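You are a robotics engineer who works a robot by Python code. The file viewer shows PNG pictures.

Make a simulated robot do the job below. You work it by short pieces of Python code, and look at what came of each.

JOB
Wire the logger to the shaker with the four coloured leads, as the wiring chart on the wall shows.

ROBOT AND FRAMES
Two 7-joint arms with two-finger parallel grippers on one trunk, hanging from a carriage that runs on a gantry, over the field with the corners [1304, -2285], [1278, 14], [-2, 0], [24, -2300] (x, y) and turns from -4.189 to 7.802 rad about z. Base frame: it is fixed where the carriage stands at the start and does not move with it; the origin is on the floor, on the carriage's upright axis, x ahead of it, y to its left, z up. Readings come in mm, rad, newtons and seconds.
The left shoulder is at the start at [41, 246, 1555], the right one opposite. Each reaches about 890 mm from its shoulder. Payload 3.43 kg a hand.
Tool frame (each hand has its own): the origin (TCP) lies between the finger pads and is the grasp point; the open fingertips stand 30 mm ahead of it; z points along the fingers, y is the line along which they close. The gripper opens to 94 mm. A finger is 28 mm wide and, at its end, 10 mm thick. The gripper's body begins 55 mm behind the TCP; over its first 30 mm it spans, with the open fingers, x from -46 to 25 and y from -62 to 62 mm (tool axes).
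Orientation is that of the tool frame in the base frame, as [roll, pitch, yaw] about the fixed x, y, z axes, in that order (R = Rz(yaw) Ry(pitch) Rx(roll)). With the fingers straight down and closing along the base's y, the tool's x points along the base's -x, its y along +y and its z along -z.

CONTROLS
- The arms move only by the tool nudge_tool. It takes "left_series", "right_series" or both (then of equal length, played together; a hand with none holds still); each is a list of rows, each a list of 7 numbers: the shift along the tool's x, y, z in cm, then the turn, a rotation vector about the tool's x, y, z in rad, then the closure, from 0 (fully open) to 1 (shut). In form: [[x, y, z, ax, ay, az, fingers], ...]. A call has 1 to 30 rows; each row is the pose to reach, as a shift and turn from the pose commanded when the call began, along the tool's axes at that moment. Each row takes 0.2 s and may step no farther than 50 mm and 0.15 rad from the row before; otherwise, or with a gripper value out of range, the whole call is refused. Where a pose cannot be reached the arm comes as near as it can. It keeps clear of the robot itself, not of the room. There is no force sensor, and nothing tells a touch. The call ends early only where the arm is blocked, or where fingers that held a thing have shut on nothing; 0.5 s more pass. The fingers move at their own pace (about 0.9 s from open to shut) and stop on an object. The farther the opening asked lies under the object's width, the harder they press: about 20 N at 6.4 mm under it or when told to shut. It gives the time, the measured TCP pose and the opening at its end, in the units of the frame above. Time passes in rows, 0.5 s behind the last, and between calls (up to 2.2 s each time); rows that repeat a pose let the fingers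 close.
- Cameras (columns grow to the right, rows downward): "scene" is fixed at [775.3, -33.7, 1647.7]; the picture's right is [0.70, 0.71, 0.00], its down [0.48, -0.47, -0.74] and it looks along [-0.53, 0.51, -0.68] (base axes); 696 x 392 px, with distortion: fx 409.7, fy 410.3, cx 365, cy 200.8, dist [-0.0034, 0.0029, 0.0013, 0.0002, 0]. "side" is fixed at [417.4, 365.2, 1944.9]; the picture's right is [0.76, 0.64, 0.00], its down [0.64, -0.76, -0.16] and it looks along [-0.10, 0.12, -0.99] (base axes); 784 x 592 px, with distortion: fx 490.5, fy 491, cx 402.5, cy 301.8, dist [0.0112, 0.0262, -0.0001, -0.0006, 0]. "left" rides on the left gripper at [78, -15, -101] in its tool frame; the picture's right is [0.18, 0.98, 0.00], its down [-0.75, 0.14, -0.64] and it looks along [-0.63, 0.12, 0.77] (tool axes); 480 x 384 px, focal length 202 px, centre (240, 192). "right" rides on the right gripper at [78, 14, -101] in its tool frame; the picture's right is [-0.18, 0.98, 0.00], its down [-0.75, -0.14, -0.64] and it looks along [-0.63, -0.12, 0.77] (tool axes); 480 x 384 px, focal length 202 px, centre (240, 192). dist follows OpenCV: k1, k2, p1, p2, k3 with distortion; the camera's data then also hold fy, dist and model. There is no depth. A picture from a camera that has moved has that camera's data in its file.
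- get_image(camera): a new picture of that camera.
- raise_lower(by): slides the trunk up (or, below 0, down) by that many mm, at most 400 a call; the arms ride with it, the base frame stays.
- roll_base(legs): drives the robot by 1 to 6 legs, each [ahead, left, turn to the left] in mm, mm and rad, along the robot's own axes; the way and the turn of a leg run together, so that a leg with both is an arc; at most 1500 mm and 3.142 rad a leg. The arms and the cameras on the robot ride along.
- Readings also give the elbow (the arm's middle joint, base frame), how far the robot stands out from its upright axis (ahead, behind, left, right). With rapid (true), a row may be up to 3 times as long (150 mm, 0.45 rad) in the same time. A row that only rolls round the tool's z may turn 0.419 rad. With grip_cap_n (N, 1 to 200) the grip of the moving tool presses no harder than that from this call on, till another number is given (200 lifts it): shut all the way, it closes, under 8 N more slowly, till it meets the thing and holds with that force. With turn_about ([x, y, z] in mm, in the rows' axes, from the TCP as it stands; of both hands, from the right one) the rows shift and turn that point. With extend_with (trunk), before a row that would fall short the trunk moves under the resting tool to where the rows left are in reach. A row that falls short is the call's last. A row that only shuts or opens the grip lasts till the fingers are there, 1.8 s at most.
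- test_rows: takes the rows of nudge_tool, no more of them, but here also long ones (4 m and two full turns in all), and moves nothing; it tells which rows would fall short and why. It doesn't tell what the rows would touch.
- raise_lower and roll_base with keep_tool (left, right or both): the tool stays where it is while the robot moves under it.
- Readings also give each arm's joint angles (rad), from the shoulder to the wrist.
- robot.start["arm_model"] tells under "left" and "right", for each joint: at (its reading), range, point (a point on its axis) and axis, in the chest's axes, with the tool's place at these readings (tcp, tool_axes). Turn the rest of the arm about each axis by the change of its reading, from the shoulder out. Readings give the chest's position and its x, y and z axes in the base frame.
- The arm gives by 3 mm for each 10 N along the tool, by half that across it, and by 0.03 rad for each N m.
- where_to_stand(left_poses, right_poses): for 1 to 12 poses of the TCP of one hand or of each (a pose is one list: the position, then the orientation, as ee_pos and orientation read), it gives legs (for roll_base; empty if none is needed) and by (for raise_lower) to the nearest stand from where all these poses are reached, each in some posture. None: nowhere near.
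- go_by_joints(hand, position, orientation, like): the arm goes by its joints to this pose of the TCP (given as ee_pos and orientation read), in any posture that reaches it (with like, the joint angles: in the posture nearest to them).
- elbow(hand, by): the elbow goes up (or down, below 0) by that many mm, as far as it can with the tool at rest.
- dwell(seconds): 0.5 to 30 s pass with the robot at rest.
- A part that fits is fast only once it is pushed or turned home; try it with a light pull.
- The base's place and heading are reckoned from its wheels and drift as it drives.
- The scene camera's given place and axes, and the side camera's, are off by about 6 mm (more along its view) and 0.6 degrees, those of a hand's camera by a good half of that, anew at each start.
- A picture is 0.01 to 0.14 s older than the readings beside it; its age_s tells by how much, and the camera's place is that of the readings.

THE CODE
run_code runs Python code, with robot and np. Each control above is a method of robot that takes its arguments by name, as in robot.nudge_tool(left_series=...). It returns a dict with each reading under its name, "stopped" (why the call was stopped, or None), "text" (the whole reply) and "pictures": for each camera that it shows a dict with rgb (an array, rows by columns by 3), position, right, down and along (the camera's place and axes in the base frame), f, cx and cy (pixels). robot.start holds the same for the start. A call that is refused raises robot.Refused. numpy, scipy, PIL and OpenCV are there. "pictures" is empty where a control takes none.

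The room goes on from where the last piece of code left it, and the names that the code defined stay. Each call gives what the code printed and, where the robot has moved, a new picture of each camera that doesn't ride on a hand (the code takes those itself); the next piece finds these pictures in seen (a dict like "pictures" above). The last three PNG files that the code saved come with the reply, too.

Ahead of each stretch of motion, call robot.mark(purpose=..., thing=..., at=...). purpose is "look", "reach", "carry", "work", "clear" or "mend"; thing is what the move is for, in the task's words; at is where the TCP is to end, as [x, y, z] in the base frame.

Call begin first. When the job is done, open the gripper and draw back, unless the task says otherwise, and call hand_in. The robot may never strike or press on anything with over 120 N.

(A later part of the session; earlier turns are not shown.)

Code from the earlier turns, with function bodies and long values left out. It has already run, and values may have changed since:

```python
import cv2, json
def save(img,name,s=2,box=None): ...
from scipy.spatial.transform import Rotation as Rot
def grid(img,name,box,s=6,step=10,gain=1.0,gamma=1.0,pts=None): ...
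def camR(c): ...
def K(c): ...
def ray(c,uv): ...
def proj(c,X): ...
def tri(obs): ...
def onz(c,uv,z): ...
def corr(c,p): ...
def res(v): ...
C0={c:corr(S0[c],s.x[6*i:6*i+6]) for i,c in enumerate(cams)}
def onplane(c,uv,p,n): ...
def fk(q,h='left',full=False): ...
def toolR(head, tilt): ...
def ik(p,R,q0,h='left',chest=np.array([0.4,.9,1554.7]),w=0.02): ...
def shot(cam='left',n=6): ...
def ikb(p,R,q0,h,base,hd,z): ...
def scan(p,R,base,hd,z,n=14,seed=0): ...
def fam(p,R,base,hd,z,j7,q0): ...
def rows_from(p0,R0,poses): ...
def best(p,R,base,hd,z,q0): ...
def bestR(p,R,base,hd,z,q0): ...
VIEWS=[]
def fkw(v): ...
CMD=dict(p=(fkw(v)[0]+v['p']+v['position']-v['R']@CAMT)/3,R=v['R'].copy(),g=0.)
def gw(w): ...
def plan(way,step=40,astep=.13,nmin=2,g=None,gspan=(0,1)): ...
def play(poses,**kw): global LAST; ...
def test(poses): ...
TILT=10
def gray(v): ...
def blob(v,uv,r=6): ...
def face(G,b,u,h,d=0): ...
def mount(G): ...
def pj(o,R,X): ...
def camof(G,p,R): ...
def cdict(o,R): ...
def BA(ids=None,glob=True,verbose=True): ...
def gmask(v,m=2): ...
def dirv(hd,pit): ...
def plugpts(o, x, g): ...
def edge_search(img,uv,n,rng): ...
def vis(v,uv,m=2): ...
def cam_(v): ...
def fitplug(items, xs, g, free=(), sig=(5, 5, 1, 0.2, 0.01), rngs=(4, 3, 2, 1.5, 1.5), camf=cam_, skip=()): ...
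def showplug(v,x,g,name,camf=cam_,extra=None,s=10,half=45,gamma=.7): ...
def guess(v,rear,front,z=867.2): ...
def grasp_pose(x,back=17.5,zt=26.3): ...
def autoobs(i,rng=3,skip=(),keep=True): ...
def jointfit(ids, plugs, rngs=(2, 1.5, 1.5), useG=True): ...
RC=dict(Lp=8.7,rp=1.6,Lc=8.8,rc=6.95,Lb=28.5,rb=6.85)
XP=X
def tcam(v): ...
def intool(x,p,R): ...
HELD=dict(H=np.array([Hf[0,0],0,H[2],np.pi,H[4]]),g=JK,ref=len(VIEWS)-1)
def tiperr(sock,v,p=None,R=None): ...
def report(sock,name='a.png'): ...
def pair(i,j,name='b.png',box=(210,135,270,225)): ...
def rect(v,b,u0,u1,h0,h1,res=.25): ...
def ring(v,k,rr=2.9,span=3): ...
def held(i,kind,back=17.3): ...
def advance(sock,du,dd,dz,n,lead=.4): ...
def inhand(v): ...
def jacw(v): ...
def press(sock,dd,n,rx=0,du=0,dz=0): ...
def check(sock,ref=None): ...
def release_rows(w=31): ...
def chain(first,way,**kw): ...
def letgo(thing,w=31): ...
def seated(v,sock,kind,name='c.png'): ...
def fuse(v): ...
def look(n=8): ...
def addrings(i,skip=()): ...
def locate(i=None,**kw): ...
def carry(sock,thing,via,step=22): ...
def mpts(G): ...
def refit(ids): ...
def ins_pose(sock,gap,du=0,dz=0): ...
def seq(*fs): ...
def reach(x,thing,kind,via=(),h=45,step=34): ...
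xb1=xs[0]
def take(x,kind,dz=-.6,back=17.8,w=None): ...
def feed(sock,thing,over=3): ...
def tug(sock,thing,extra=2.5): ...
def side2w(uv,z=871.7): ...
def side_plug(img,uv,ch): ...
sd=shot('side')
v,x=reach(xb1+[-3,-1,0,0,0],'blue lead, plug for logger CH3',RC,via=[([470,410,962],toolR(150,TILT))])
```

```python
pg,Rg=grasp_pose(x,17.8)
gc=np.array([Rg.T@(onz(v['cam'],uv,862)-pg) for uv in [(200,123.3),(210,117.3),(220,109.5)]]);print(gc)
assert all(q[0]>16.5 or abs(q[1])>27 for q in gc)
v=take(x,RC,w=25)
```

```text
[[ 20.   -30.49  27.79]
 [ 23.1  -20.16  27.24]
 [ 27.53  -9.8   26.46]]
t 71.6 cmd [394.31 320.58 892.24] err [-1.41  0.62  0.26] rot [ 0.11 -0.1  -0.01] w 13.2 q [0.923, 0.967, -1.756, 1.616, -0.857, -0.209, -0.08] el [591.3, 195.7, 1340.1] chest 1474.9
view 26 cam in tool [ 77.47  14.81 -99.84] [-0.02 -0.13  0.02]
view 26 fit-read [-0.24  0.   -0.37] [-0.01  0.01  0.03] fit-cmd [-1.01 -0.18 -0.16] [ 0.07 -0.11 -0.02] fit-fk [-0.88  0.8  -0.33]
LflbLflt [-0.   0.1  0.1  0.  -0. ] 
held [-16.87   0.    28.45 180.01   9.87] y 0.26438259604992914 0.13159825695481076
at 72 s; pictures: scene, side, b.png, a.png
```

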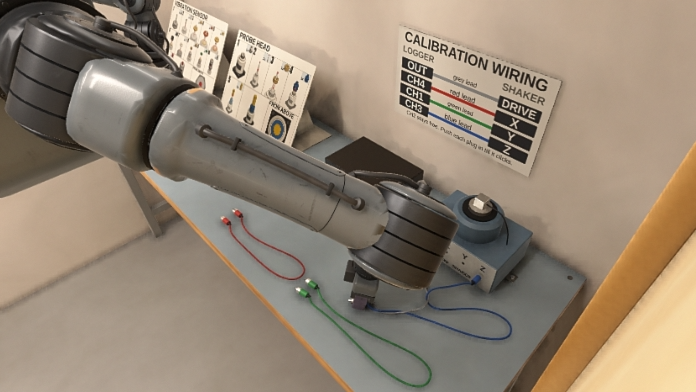

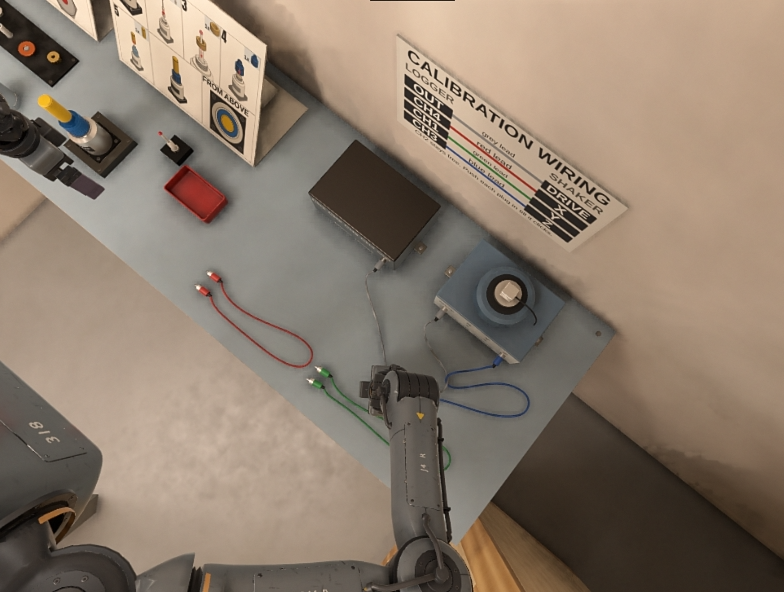

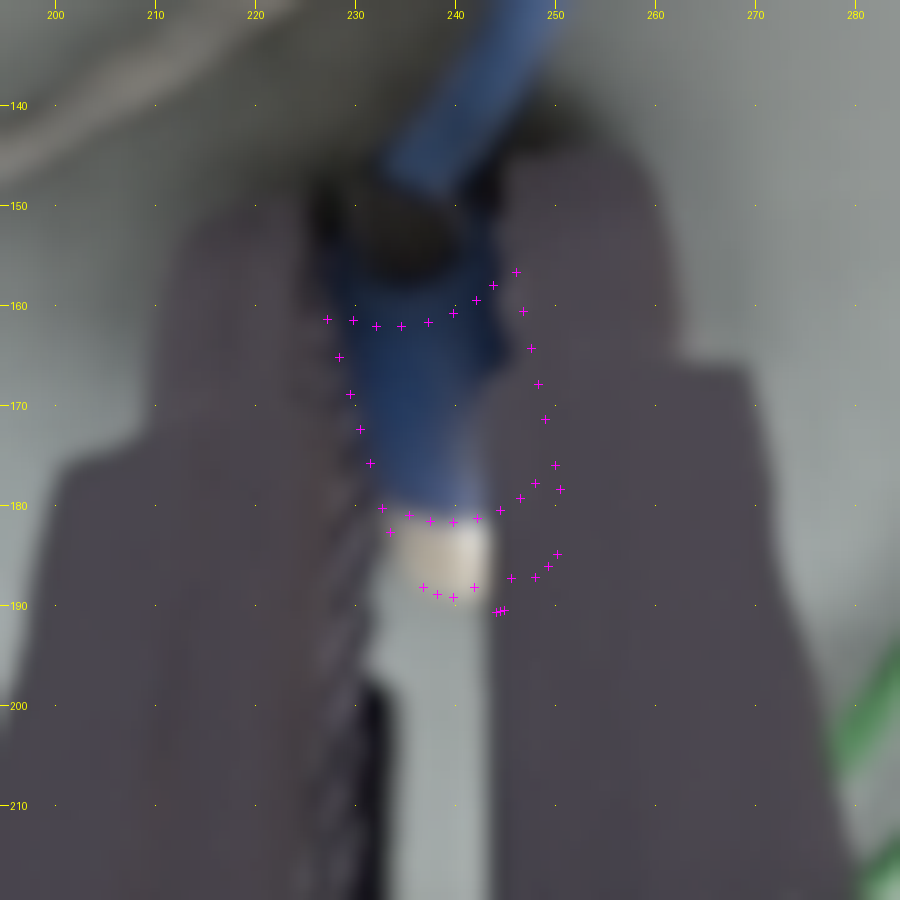

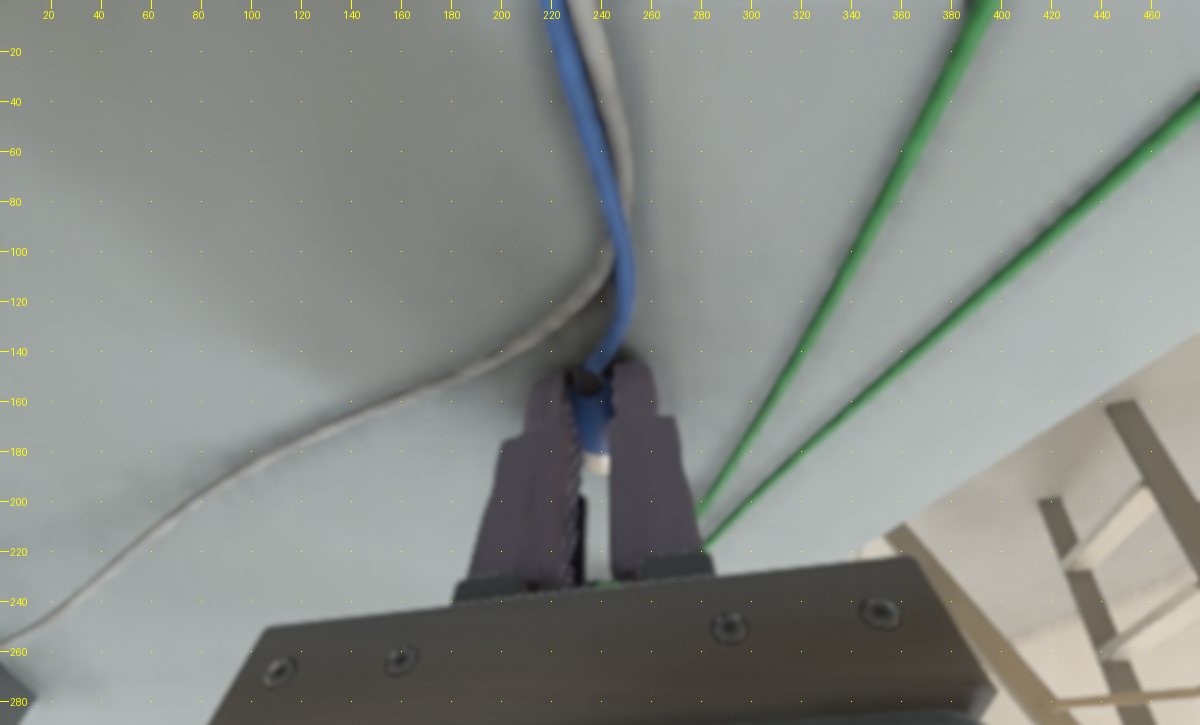

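```python
v=carry('CH3','blue lead plug to logger CH3',[(CMD['p']+[-12,2,26],toolR(212,TILT)),([240,400,940],toolR(150,TILT))],step=26)
```

```text
t 77.2 cmd [131.79 501.74 929.92] err [ 0.51 -0.24  1.28] rot [-0.18  0.03 -0.15] w 13.6 q [0.873, 0.199, -1.297, 1.061, -1.098, -0.731, 2.119] el [364.2, 289.4, 1263.4] chest 1476.1
view 27 cam in tool [  77.98   16.37 -100.23] [ 0.05 -0.22 -0.2 ]
ring CH2 [-163.48   41.52] 17.0
ring CH1 [-209.85   41.56] 15.8
view 27 fit-read [-1.    0.12 -0.3 ] [-0.   -0.03 -0.06] fit-cmd [-0.22  0.21  1.18] [-0.12 -0.07 -0.12] fit-fk [-1.28 -0.22 -0.5 ]
CH2 [-0.1  0.1] CH1 [0. 0.] SflbSfrb [ 0.1  0.2  0.1  0.2 -0. ] SflbSflt [-0.2 -0.2 -0.3 -0.3 -0.2] LflbLfrb [-0.1 -0.1 -0.1 -0.2 -0.2] LflbLflt [ 0.4  0.2  0.  -0.1 -0.4] LfrbLfrt [ 0.4  0.4  0.5  0.4 -0.1] 
tip-socket (u,depth,z), angles: vision [-0.12 -8.84  1.11] [ 0.12 -0.13]  fk [ 1.13 -8.62  1.63] [ 0.05 -0.1 ]  cmd [ 0. -9.  0.] [0. 0.]
slip [-0.68  1.19] 0.31
chest [  82.8  -16.1 1476.1] [0. 0. 1.]
at 77 s; pictures: scene, side, a.png, b.png
```

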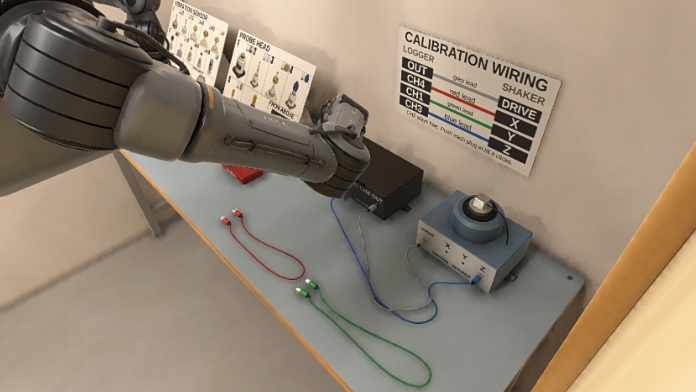

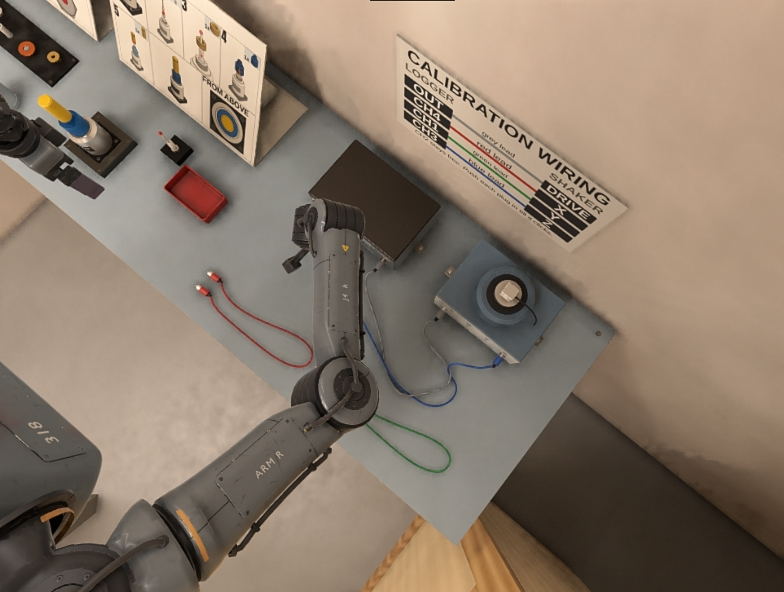

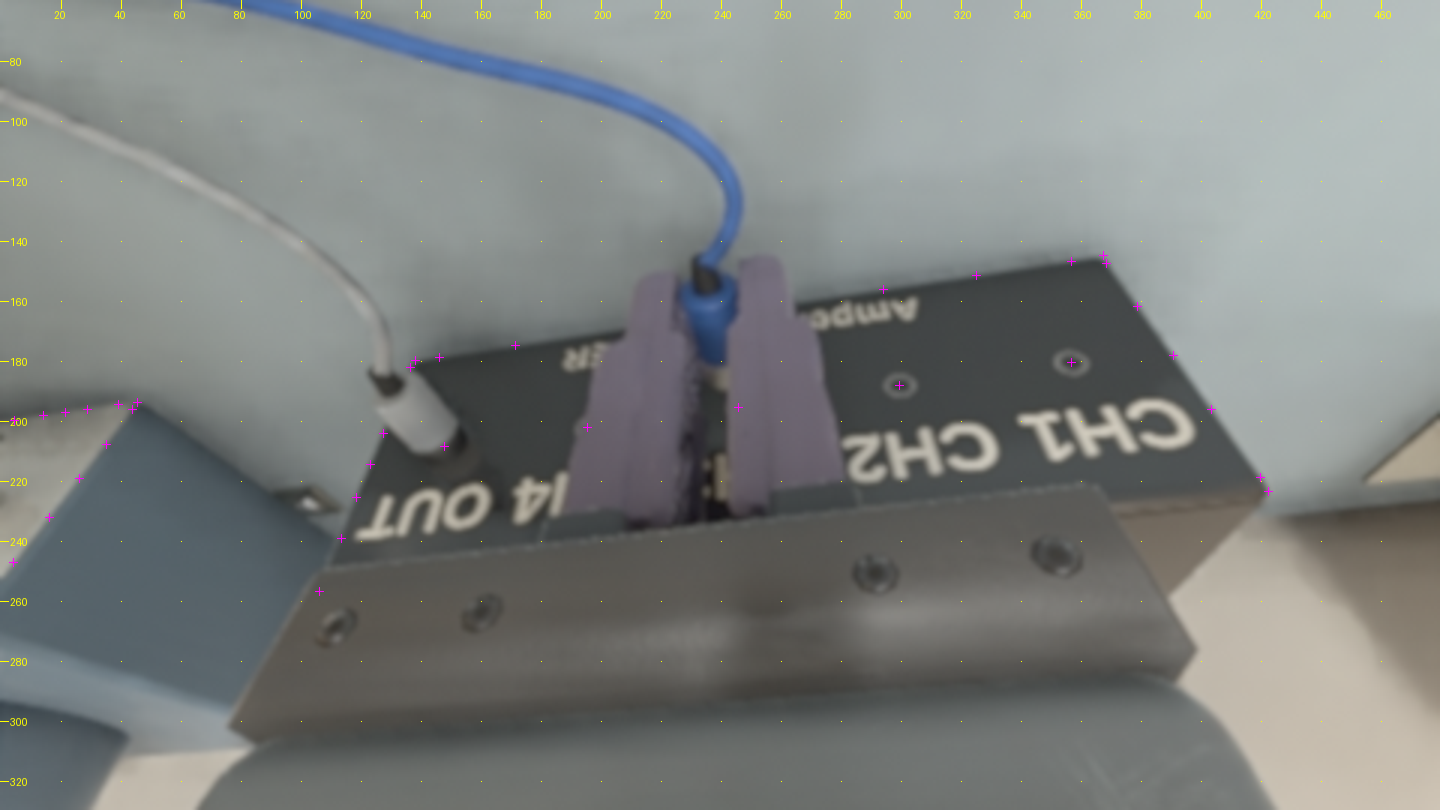

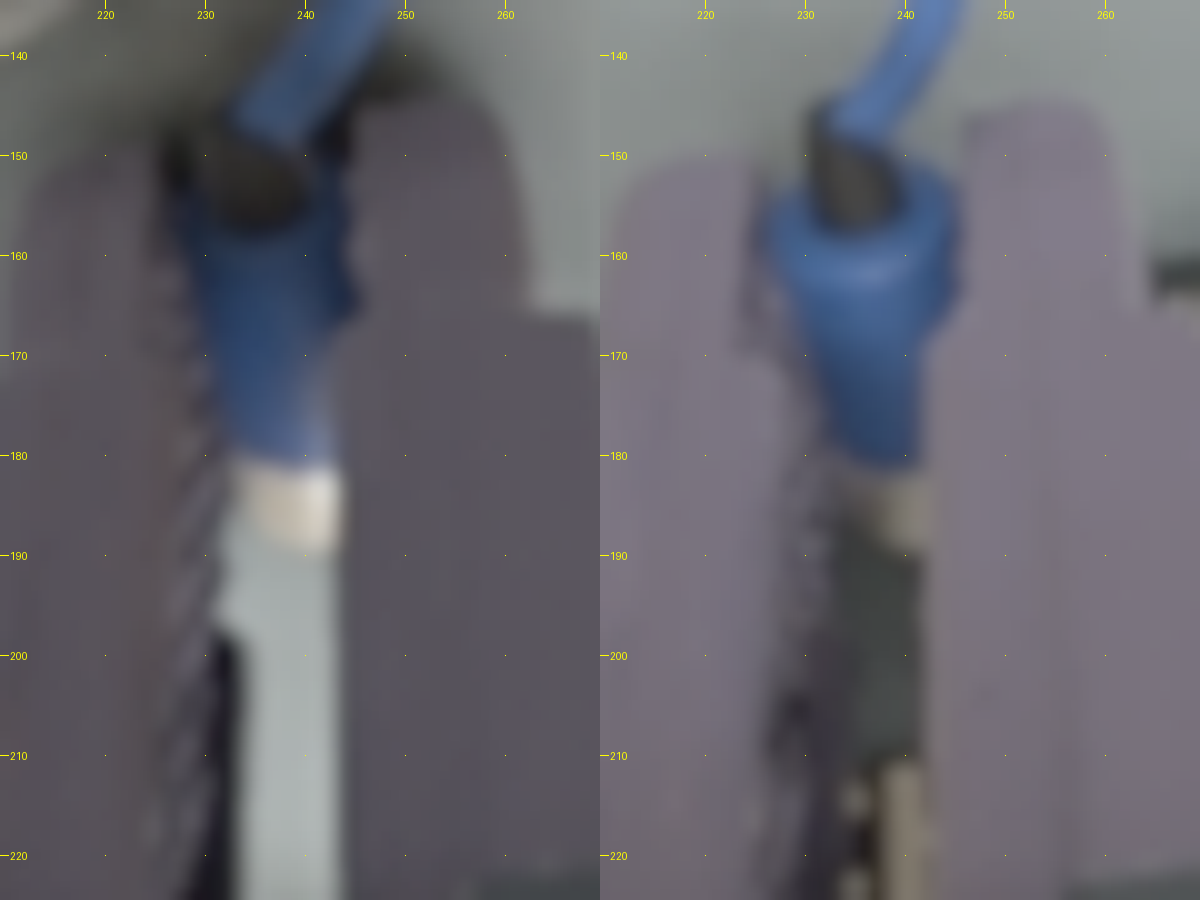

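```python
def finish(sock,thing):
    # press on to the stop, only when the pin is in the bore
    v=VIEWS[-1];e,a=tiperr(sock,v);ec,ac=tiperr(sock,v,*v['cmd'])
    if not (e[1]>4.3 and abs(e[0])<1 and abs(e[2])<1.2): print('NOT SURE IT IS IN');return v
    dd=9.7+11-(ec[1]+HELD['off'])
    play(press(sock,dd,3,1.25-ac[1],dz=.1));v=check(sock);print('trunk tilt',v['cax'][2].round(4).tolist());return v
v=feed('CH3','push blue plug into logger CH3',over=4)
v=finish('CH3','')
```

```text
t 79.2 cmd [131.6  524.44 928.88] err [ 0.8  -4.84  0.72] rot [-0.19 -0.15  0.11] w 13.3 q [0.897, 0.157, -1.297, 0.956, -1.063, -0.7, 2.051] el [348.7, 297.2, 1268.3] chest 1476.1
view 28 cam in tool [  76.61   15.91 -101.74] [ 0.07 -0.05 -0.08]
ring CH2 [-163.5    41.56] 17.3
ring CH1 [-210.03   41.55] 17.2
view 28 fit-read [-0.74  0.94  0.05] [-0.04 -0.04 -0.01] fit-cmd [-0.1  -3.87  0.49] [-0.27 -0.24  0.11] fit-fk [-0.58  0.91  0.32]
CH2 [-0.1 -0. ] CH1 [-0. -0.] SflbSfrb [ 0.1  0.2  0.1 -0.   0.2] SflbSflt [-0.2 -0.1 -0.2 -0.2 -0.2] LflbLfrb [ 0.1 -0.  -0.  -0.2 -0.2] LflbLflt [ 0.2  0.2 -0.  -0.1 -0.2] LfrbLfrt [ 1.1  0.6  0.4 -0.1 -0.1] 
tip-socket (u,depth,z), angles: vision [ 0.02  9.84 -0.53] [-0.11  0.02]  fk [ 0.59  8.93 -0.83] [-0.09  0.05]  cmd [ 0.12 13.84 -0.88] [-0.   0.3]
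slip [-0.72  0.42] 0.25
chest [  83.1  -17.5 1476.1] [-0.  0.  1.]
trunk tilt [-0.0003, 0.0008, 1.0]
t 80.2 cmd [131.51 530.72 928.9 ] err [  0.59 -10.92   0.4 ] rot [-1.08 -0.31  0.08] w 13.3 q [0.901, 0.152, -1.297, 0.946, -1.059, -0.702, 2.046] el [348.8, 295.8, 1271.8] chest 1475.8
view 29 cam in tool [  77.03   16.71 -100.54] [ 0.02 -0.15  0.05]
ring CH2 [-163.59   41.43] 17.5
ring CH1 [-210.06   41.41] 16.5
view 29 fit-read [-0.65  0.9  -0.09] [-0.02 -0.07  0.04] fit-cmd [-0.43 -9.89  0.05] [-1.07 -0.42  0.06] fit-fk [-0.28  0.76  0.16]
CH2 [-0.2  0. ] CH1 [-0.  0.] SflbSfrb [0.1 0.2 0.2 0.1 0.1] SflbSflt [-0.2 -0.2 -0.2 -0.1 -0.1] LflbLfrb [-0.1 -0.1 -0.1 -0.2 -0.3] LflbLflt [ 0.3  0.3 -0.  -0.2 -0.1] LfrbLfrt [ 1.1  0.6  0.4 -0.1 -0.2] 
tip-socket (u,depth,z), angles: vision [-0.3  10.18 -0.87] [-0.07  0.18]  fk [ 0.01  9.44 -1.01] [0.01 0.23]  cmd [ 0.12 20.52 -0.35] [-0.    1.25]
slip [-0.32  0.06] 0.24
chest [  82.2  -19.3 1475.8] [-0.  0.  1.]
trunk tilt [-0.0006, 0.0025, 1.0]
at 80 s; pictures: scene, side, a.png, b.png
```

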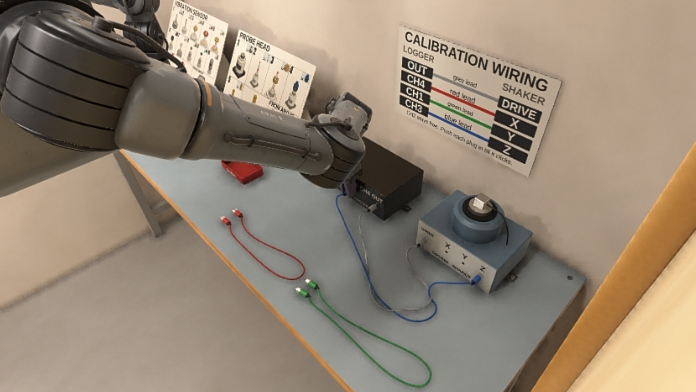

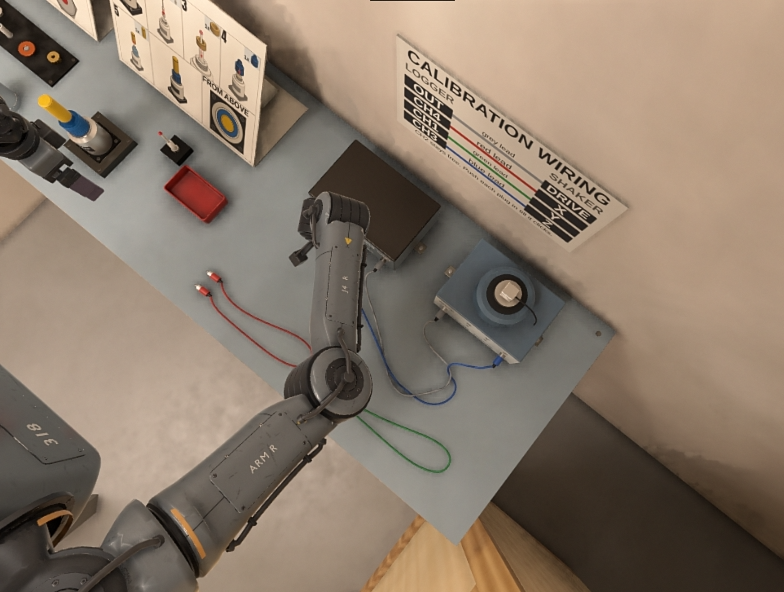

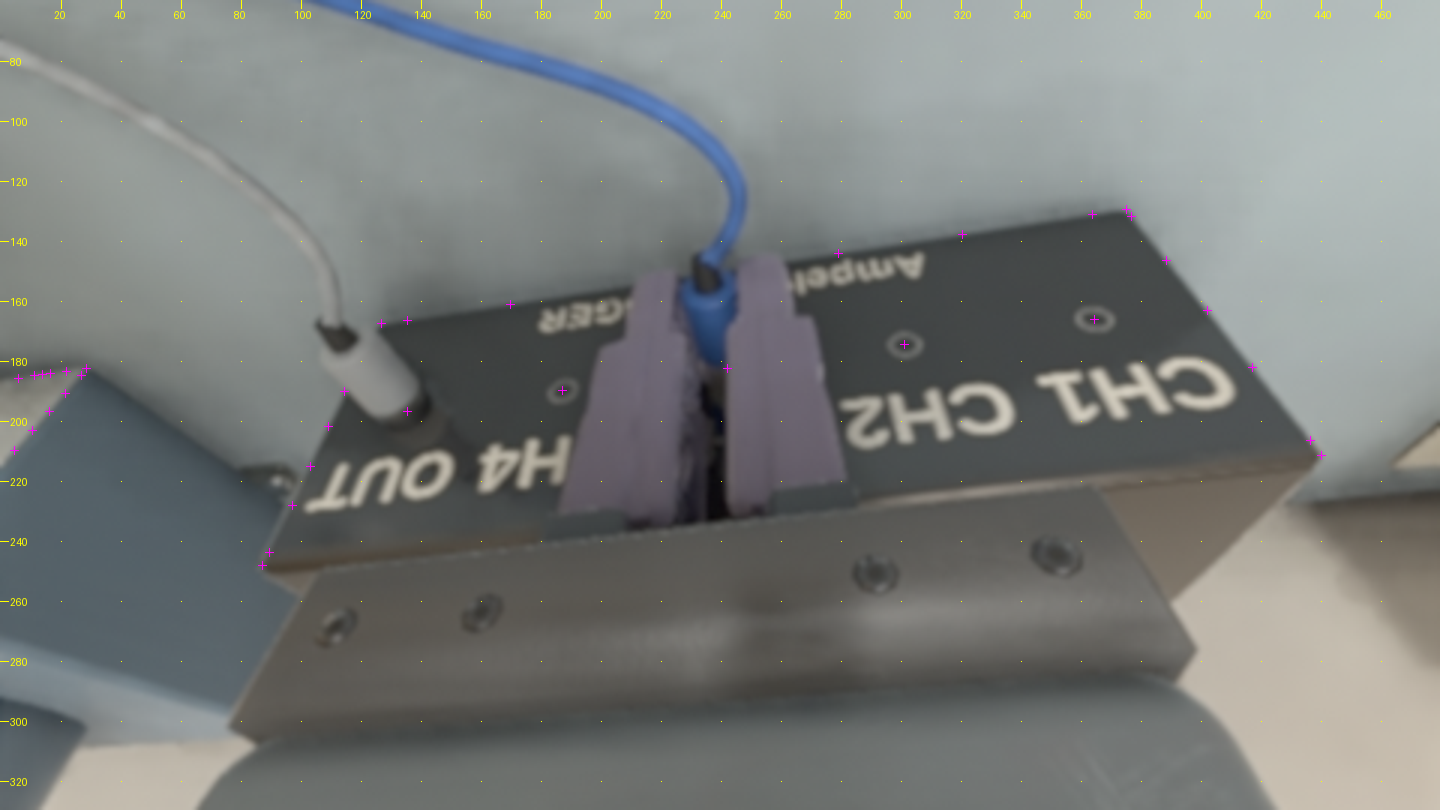

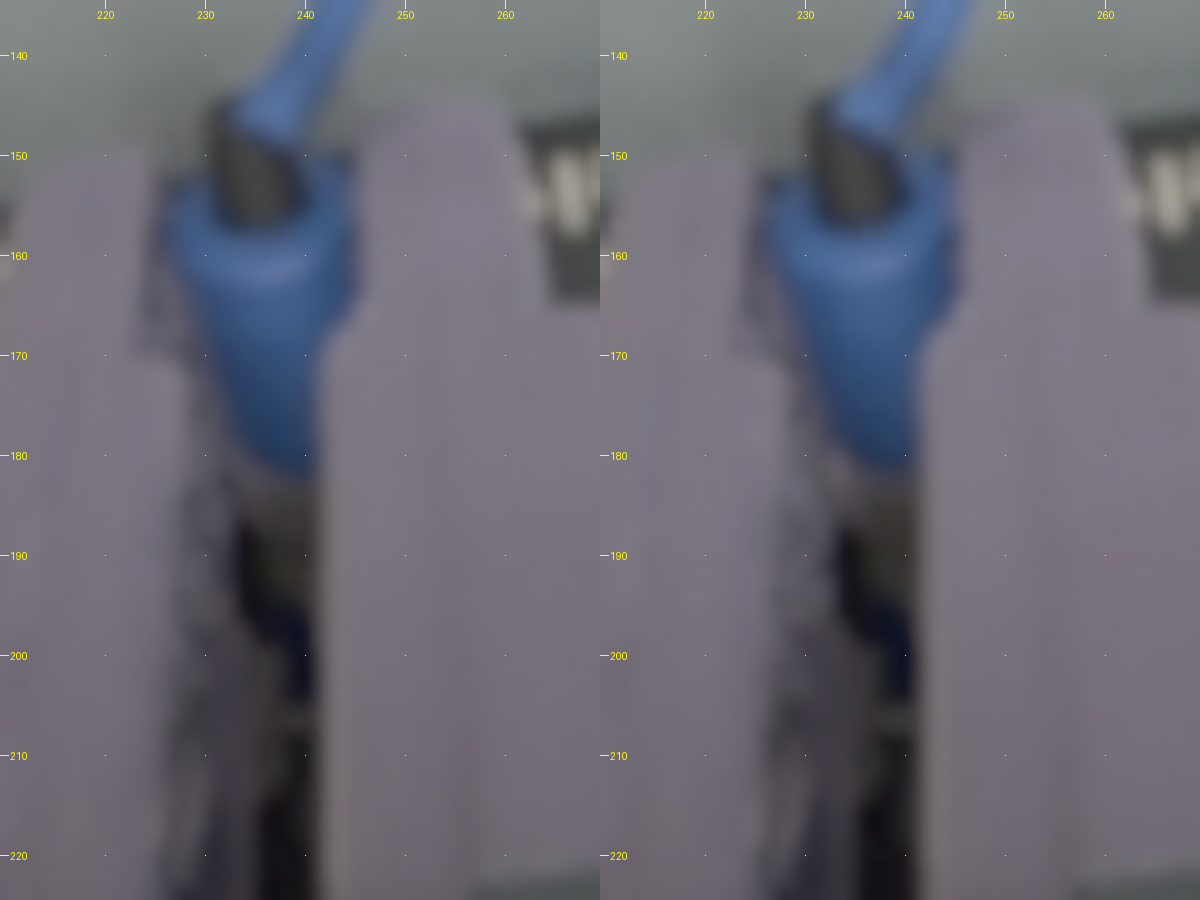

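```python
d0=tiperr('CH3',v)[0][1]
v=tug('CH3','light pull on blue plug in CH3',extra=0)
assert tiperr('CH3',v)[0][1]>d0-.6 and v['cax'][2][1]<-.0004
def from_side(tip,boot):
    a=side2w(tip);b=side2w(boot);h=np.arctan2(*(a-b)[1::-1])%(2*np.pi);return np.array([*(b+32.5*dirv(h,0)),h,0])
xg2=from_side((314.3,365.7),(330,375.4));xg1=from_side((306,378.3),(322.5,386.6));print(xg2,xg1)
letgo('blue plug in CH3',w=28)
v,x=reach(xg2,'green lead, plug for shaker Y',RC,via=[([215,390,955],toolR(140,TILT))])
xs,_,e=fitplug([(0,v)],[xg1],RC,sig=(8,8,.05,.2,.002),rngs=(5,4,3,2,1.5));xg1=xs[0];print(xg1,e)
pg,Rg=grasp_pose(x,17.8)
for s in (0,-14,-28): print(Rg.T@(xg1[:3]+s*dirv(xg1[3],0)-pg))
```

```text
t 81.3 cmd [131.71 517.   928.74] err [0.69 2.9  0.76] rot [0.31 0.26 0.06] w 13.3 q [0.892, 0.162, -1.288, 0.962, -1.066, -0.698, 2.049] el [352.0, 295.1, 1270.7] chest 1477.0
view 30 cam in tool [  76.56   16.14 -100.54] [ 0.15 -0.16  0.09]
ring CH2 [-163.57   41.64] 18.5
ring CH1 [-210.09   41.63] 15.8
view 30 fit-read [-0.32  1.06 -0.78] [-0.05 -0.1   0.01] fit-cmd [-0.31  3.89  0.57] [0.29 0.1  0.03] fit-fk [ 0.35  1.14 -1.38]
CH2 [-0.2 -0. ] CH1 [-0. -0.] SflbSfrb [0.1 0.2 0.2 0.3 0.1] SflbSflt [-0.3 -0.2 -0.1 -0.2 -0.2] LflbLfrb [-0.  -0.1 -0.1 -0.2 -0.4] LflbLflt [ 0.3  0.2  0.  -0.  -0.3] LfrbLfrt [ 1.1  0.5  0.5  0.1 -0. ] 
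tip-socket (u,depth,z), angles: vision [-0.19 10.06 -0.72] [-0.03 -0.2 ]  fk [-0.62  8.96  0.69] [-0.05 -0.14]  cmd [ 0.12  6.04 -1.44] [-0.  -0.5]
slip [-0.54  0.84] 0.27
chest [  82.   -16.9 1477. ] [ 0. -0.  1.]
trunk tilt [0.0001, -0.0007, 1.0] depth change -0.1184371283357688
[265.86 270.41 866.9    3.31   0.  ] [270.04 239.49 866.9    3.39   0.  ]
t 82.1 cmd [131.71 517.   928.74] err [-0.01 -0.9   1.16] rot [ 0.03 -0.15 -0.  ] w 28.1 q [0.89, 0.159, -1.286, 0.965, -1.077, -0.705, 2.058] el [351.6, 296.0, 1270.0] chest 1477.3
t 86.8 cmd [295.34 275.28 937.15] err [ 0.16 -0.48  1.85] rot [ 0.11  0.22 -0.07] w 28.1 q [0.791, 0.958, -1.593, 1.941, -0.92, -0.487, 0.59] el [585.6, 181.7, 1321.7] chest 1477.4
view 31 cam in tool [  78.15   14.3  -100.46] [ 0.03 -0.15  0.1 ]
ring CH4 [-73.27  42.63] 11.0
ring CH2 [-166.02   42.73] 6.9
view 31 fit-read [ 0.12  0.29 -0.58] [-0.04 -0.05 -0.02] fit-cmd [ 0.72 -0.51  1.51] [ 0.06  0.21 -0.14] fit-fk [-0.33  0.61 -0.82]
CH4 [ 0.  -0.1] CH2 [-0.  -0.1] LflbLfrb [-0.1  0.1 -0.   0.2  0.2] 
[[263.7  269.06 866.94 188.43   0.  ]] 0.4464207710262577
[267.29 239.33 866.9    3.33   0.  ] 0.37948689341018804
[-18.31  29.94  29.57]
[-4.54 29.3  27.14]
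[ 9.23 28.67 24.71]
at 87 s; pictures: scene, side, a.png, b.png
```

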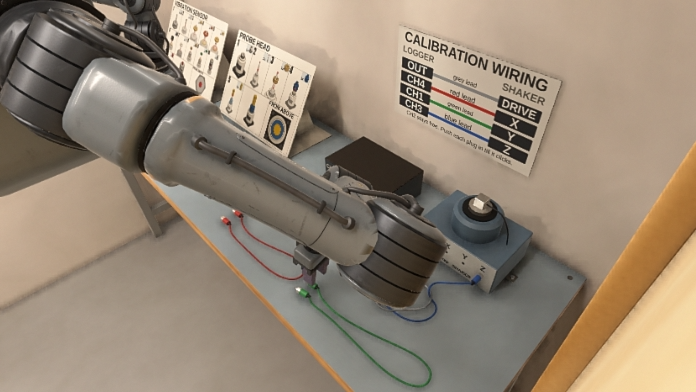

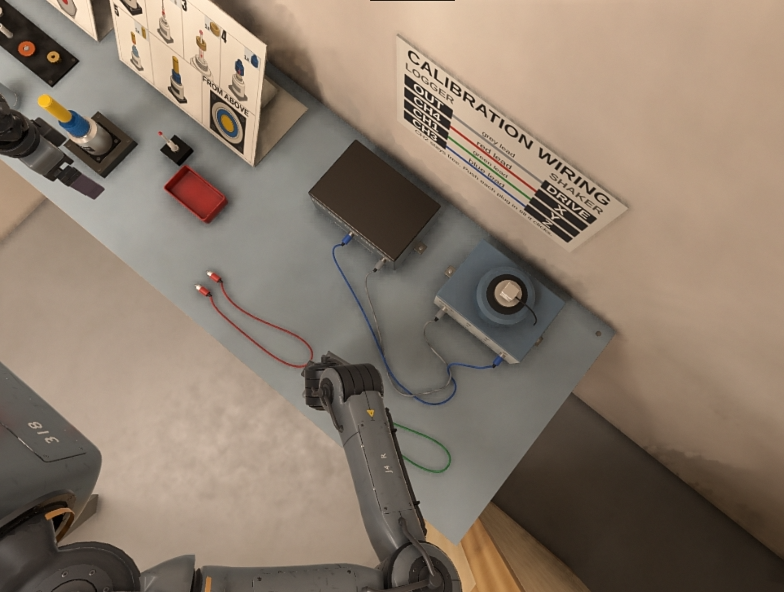

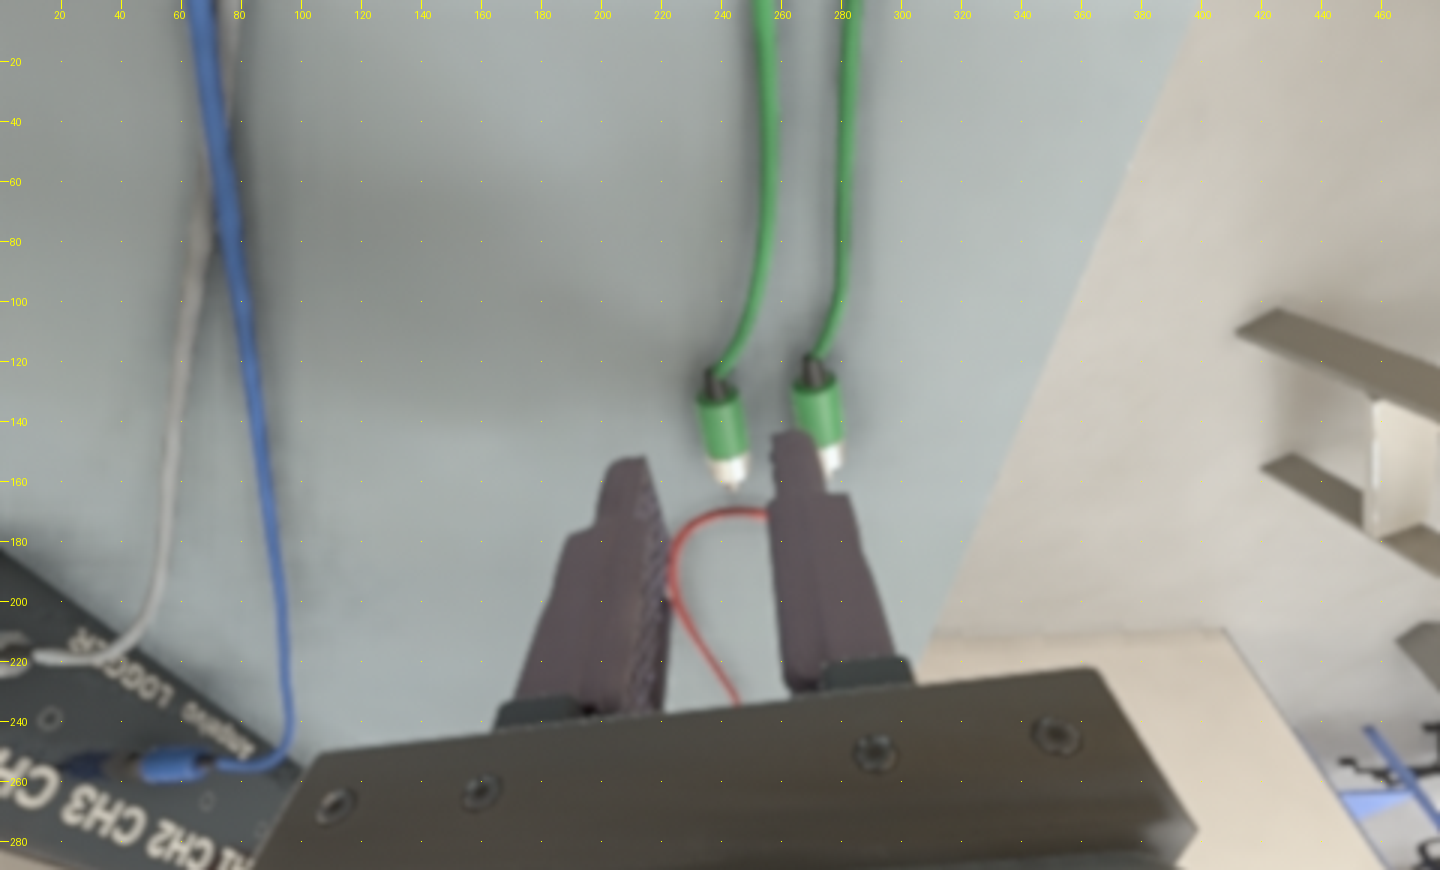

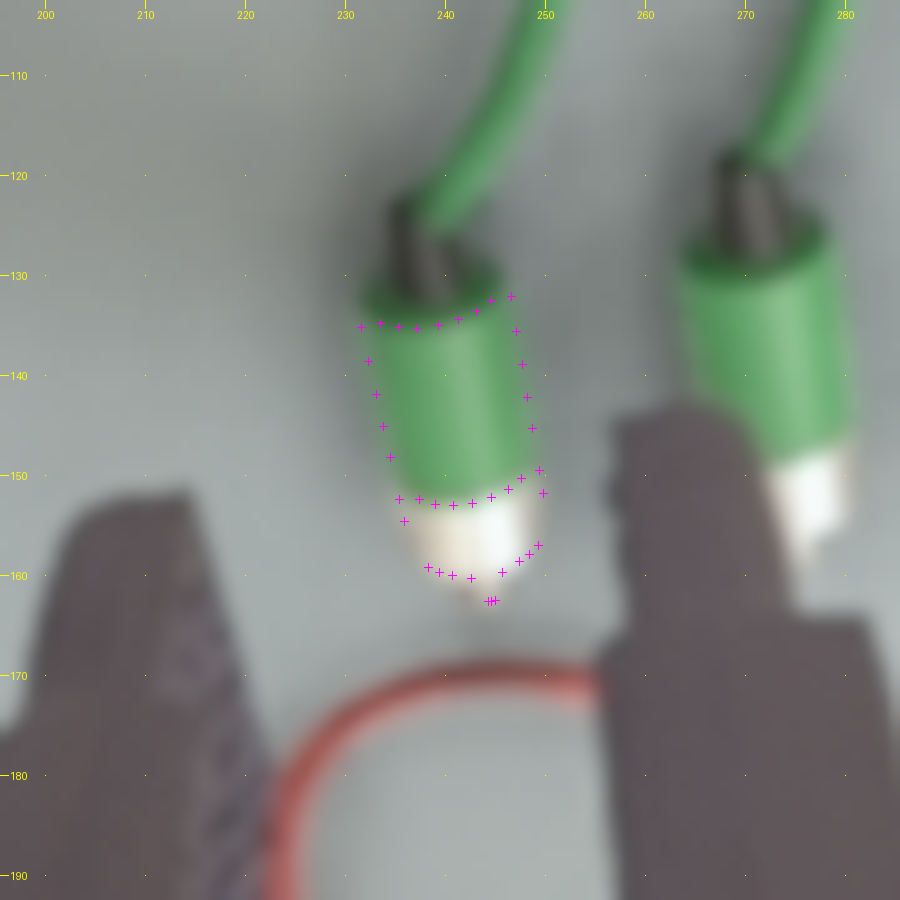

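```python
def take(x,kind,dz=-.7,back=17.8,w=None,side=0):
    v=VIEWS[-1];off=v['P']-v['cmd'][0]
    pg,Rg=grasp_pose(x,back);pg=pg+[0,0,dz]-off*[.5,.5,1]+side*Rg[:,1]
    a=plan([(pg+[0,0,20],Rg),(pg,Rg)],step=12,g=None if w is None else gw(w),gspan=(0,.15))
    play(a+[(pg,Rg,1.)])
    v=look();locate();held(len(VIEWS)-1,kind);showplug(v,HELD['H'],kind,'b.png',camf=tcam);grid(v['rgb'],'a.png',(0,0,480,290),2.5,step=20,gamma=.7);return v
seated(v,'CH3',RC)
v=take(x,RC,w=19.5,side=-.8)
```

```text
CH3 collar-face [-0.11  1.65  0.03] 0.3
t 88.7 cmd [285.35 273.39 890.63] err [ 0.15 -1.19  1.87] rot [ 0.17  0.23 -0.09] w 13.6 q [0.745, 0.88, -1.644, 1.808, -0.805, -0.492, 0.525] el [569.5, 188.9, 1298.6] chest 1475.9
view 32 cam in tool [  77.08   14.53 -100.99] [-0.13 -0.08  0.23]
ring CH2 [-166.32   43.41] 4.7
view 32 fit-read [-0.15  0.4   0.03] [ 0.02 -0.04 -0.07] fit-cmd [ 0.64 -1.04  1.73] [ 0.07  0.14 -0.24] fit-fk [-0.79  0.67  0.19]
CH2 [ 0.  -0.4] LflbLfrb [0.2 0.1 0.1 0.2 0.3] 
held [-17.84   0.    29.02 180.01  10.13] y -0.4783588557544186 0.12497584176040298
at 89 s; pictures: scene, side, c.png, b.png, a.png
```

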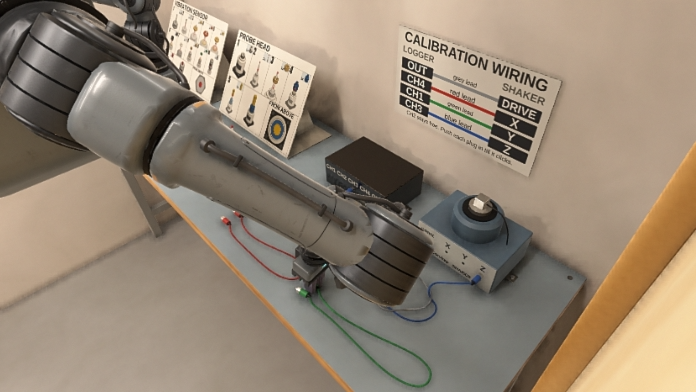

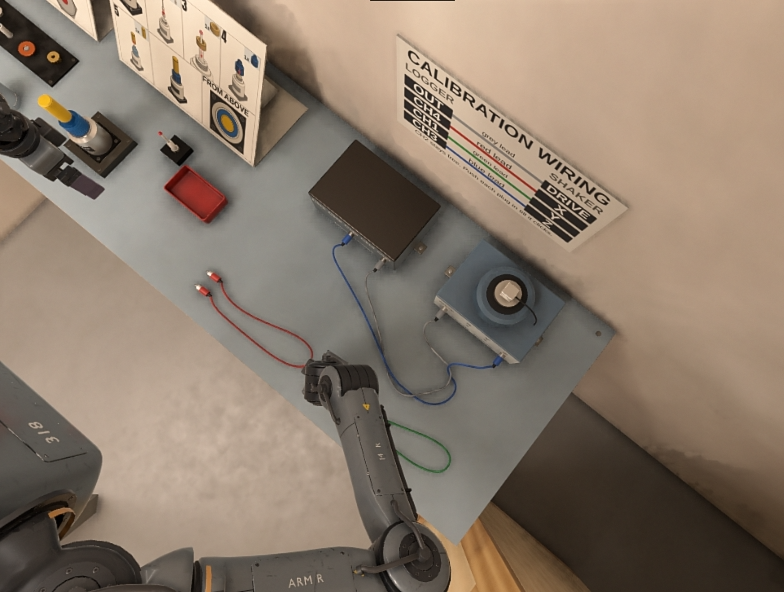

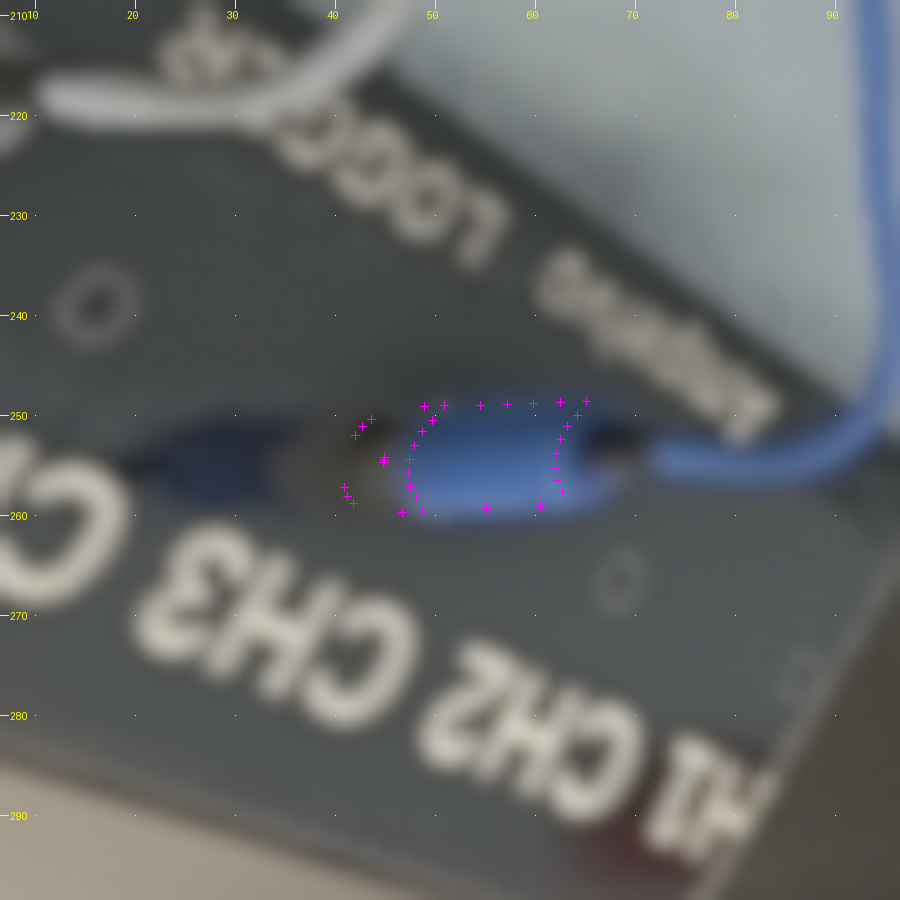

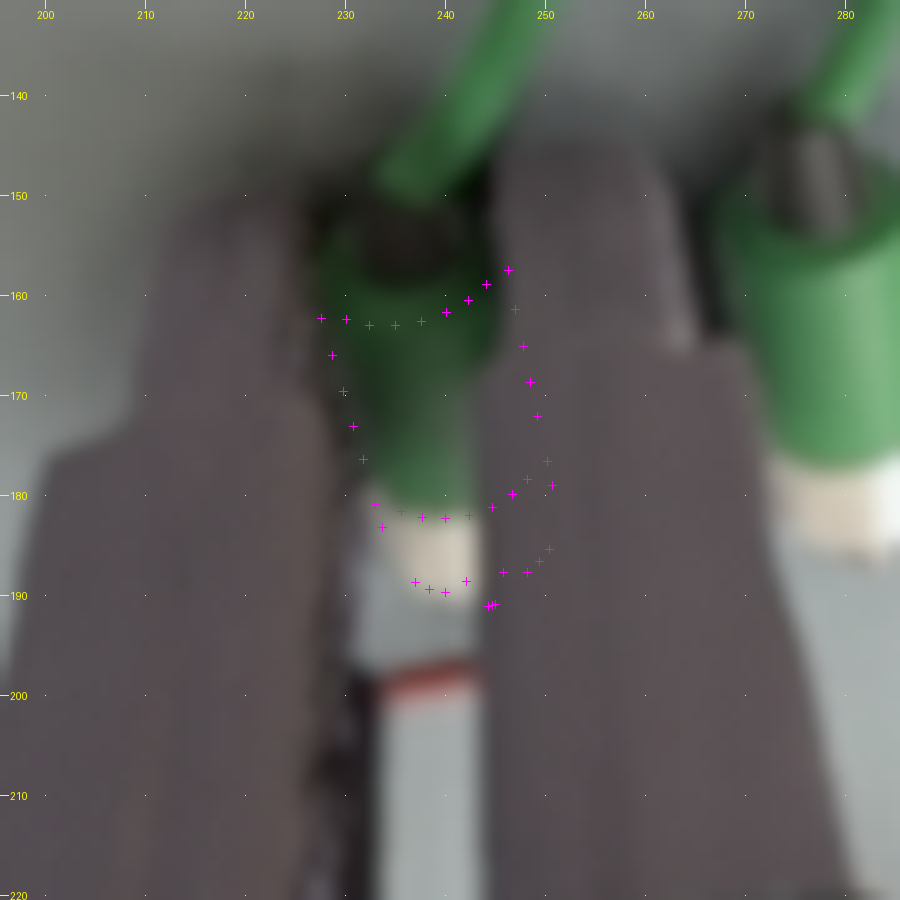

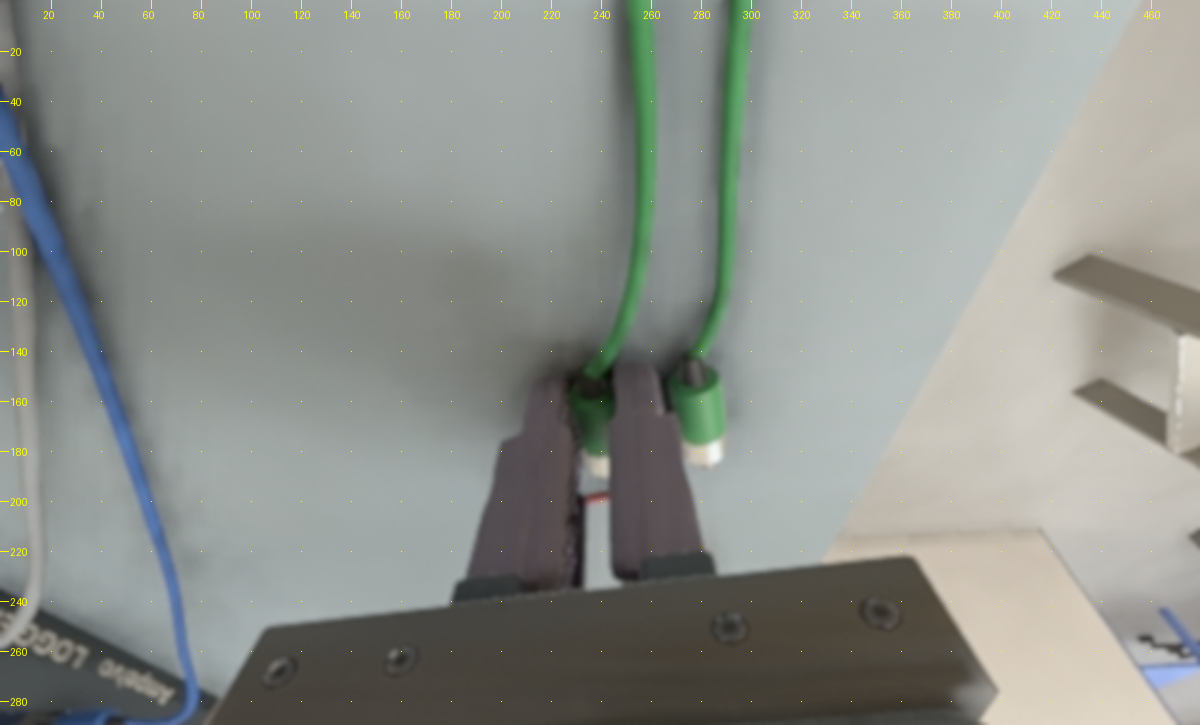

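```python
v=carry('Y','green lead plug to shaker Y',[(CMD['p']+[2,5,28],toolR(185,TILT)),([400,410,952],toolR(135,TILT))],step=28)
cc=np.array([471,618.])
def old(p): return Rot.from_euler('z',-.012).as_matrix()@(np.array(p)-[363.1,545.6,-4.8])+[364.4,540,0]
pts=[[cc[0]+r_*np.cos(a),cc[1]+r_*np.sin(a),z] for r_,z in ((59,950),(59,996)) for a in np.linspace(-2.3,.8,14)]
pts+=[old(v['P']+v['RR']@[-46,y,z]) for y in (-62,0,62) for z in (-55,-85)]
grid(shot('scene')['rgb'],'c.png',(400,170,540,310),8,gamma=.7,pts=proj(C0['scene'],pts))
```

```text
t 93.4 cmd [501.95 505.57 930.24] err [-0.45  0.63 -0.34] rot [-0.05  0.2   0.25] w 13.5 q [0.852, 0.873, -1.306, 1.147, -0.916, -0.286, 1.656] el [566.6, 214.9, 1323.1] chest 1475.7
view 33 cam in tool [  77.54   15.25 -100.68] [ 0.03 -0.13  0.07]
view 33 fit-read [-0.    1.28 -0.33] [-0.04  0.03 -0.2 ] fit-cmd [-0.59  1.   -0.74] [-0.07  0.22  0.05] fit-fk [ 0.14  2.18 -0.25]
X [ 0.2 -0. ] SflbSfrb [-0.3 -0.1 -0.2 -0.2 -0.1] SfltSfrt [ 0.1  0.1 -0.   0.  -0. ] SflbSflt [-0.3 -0.1 -0.1 -0.3 -0.7] SfrbSfrt [ 0.1  0.2  0.1  0.2 -0.7] 
tip-socket (u,depth,z), angles: vision [-0.71 -8.02 -0.78] [-0.05 -0.07]  fk [ -1.01 -10.18  -0.51] [-0.34 -0.03]  cmd [ 0. -9.  0.] [0. 0.]
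slip [-0.3  -0.16] 0.23
chest [  82.4  -18.1 1475.7] [0. 0. 1.]
at 93 s; pictures: scene, side, a.png, b.png, c.png
```

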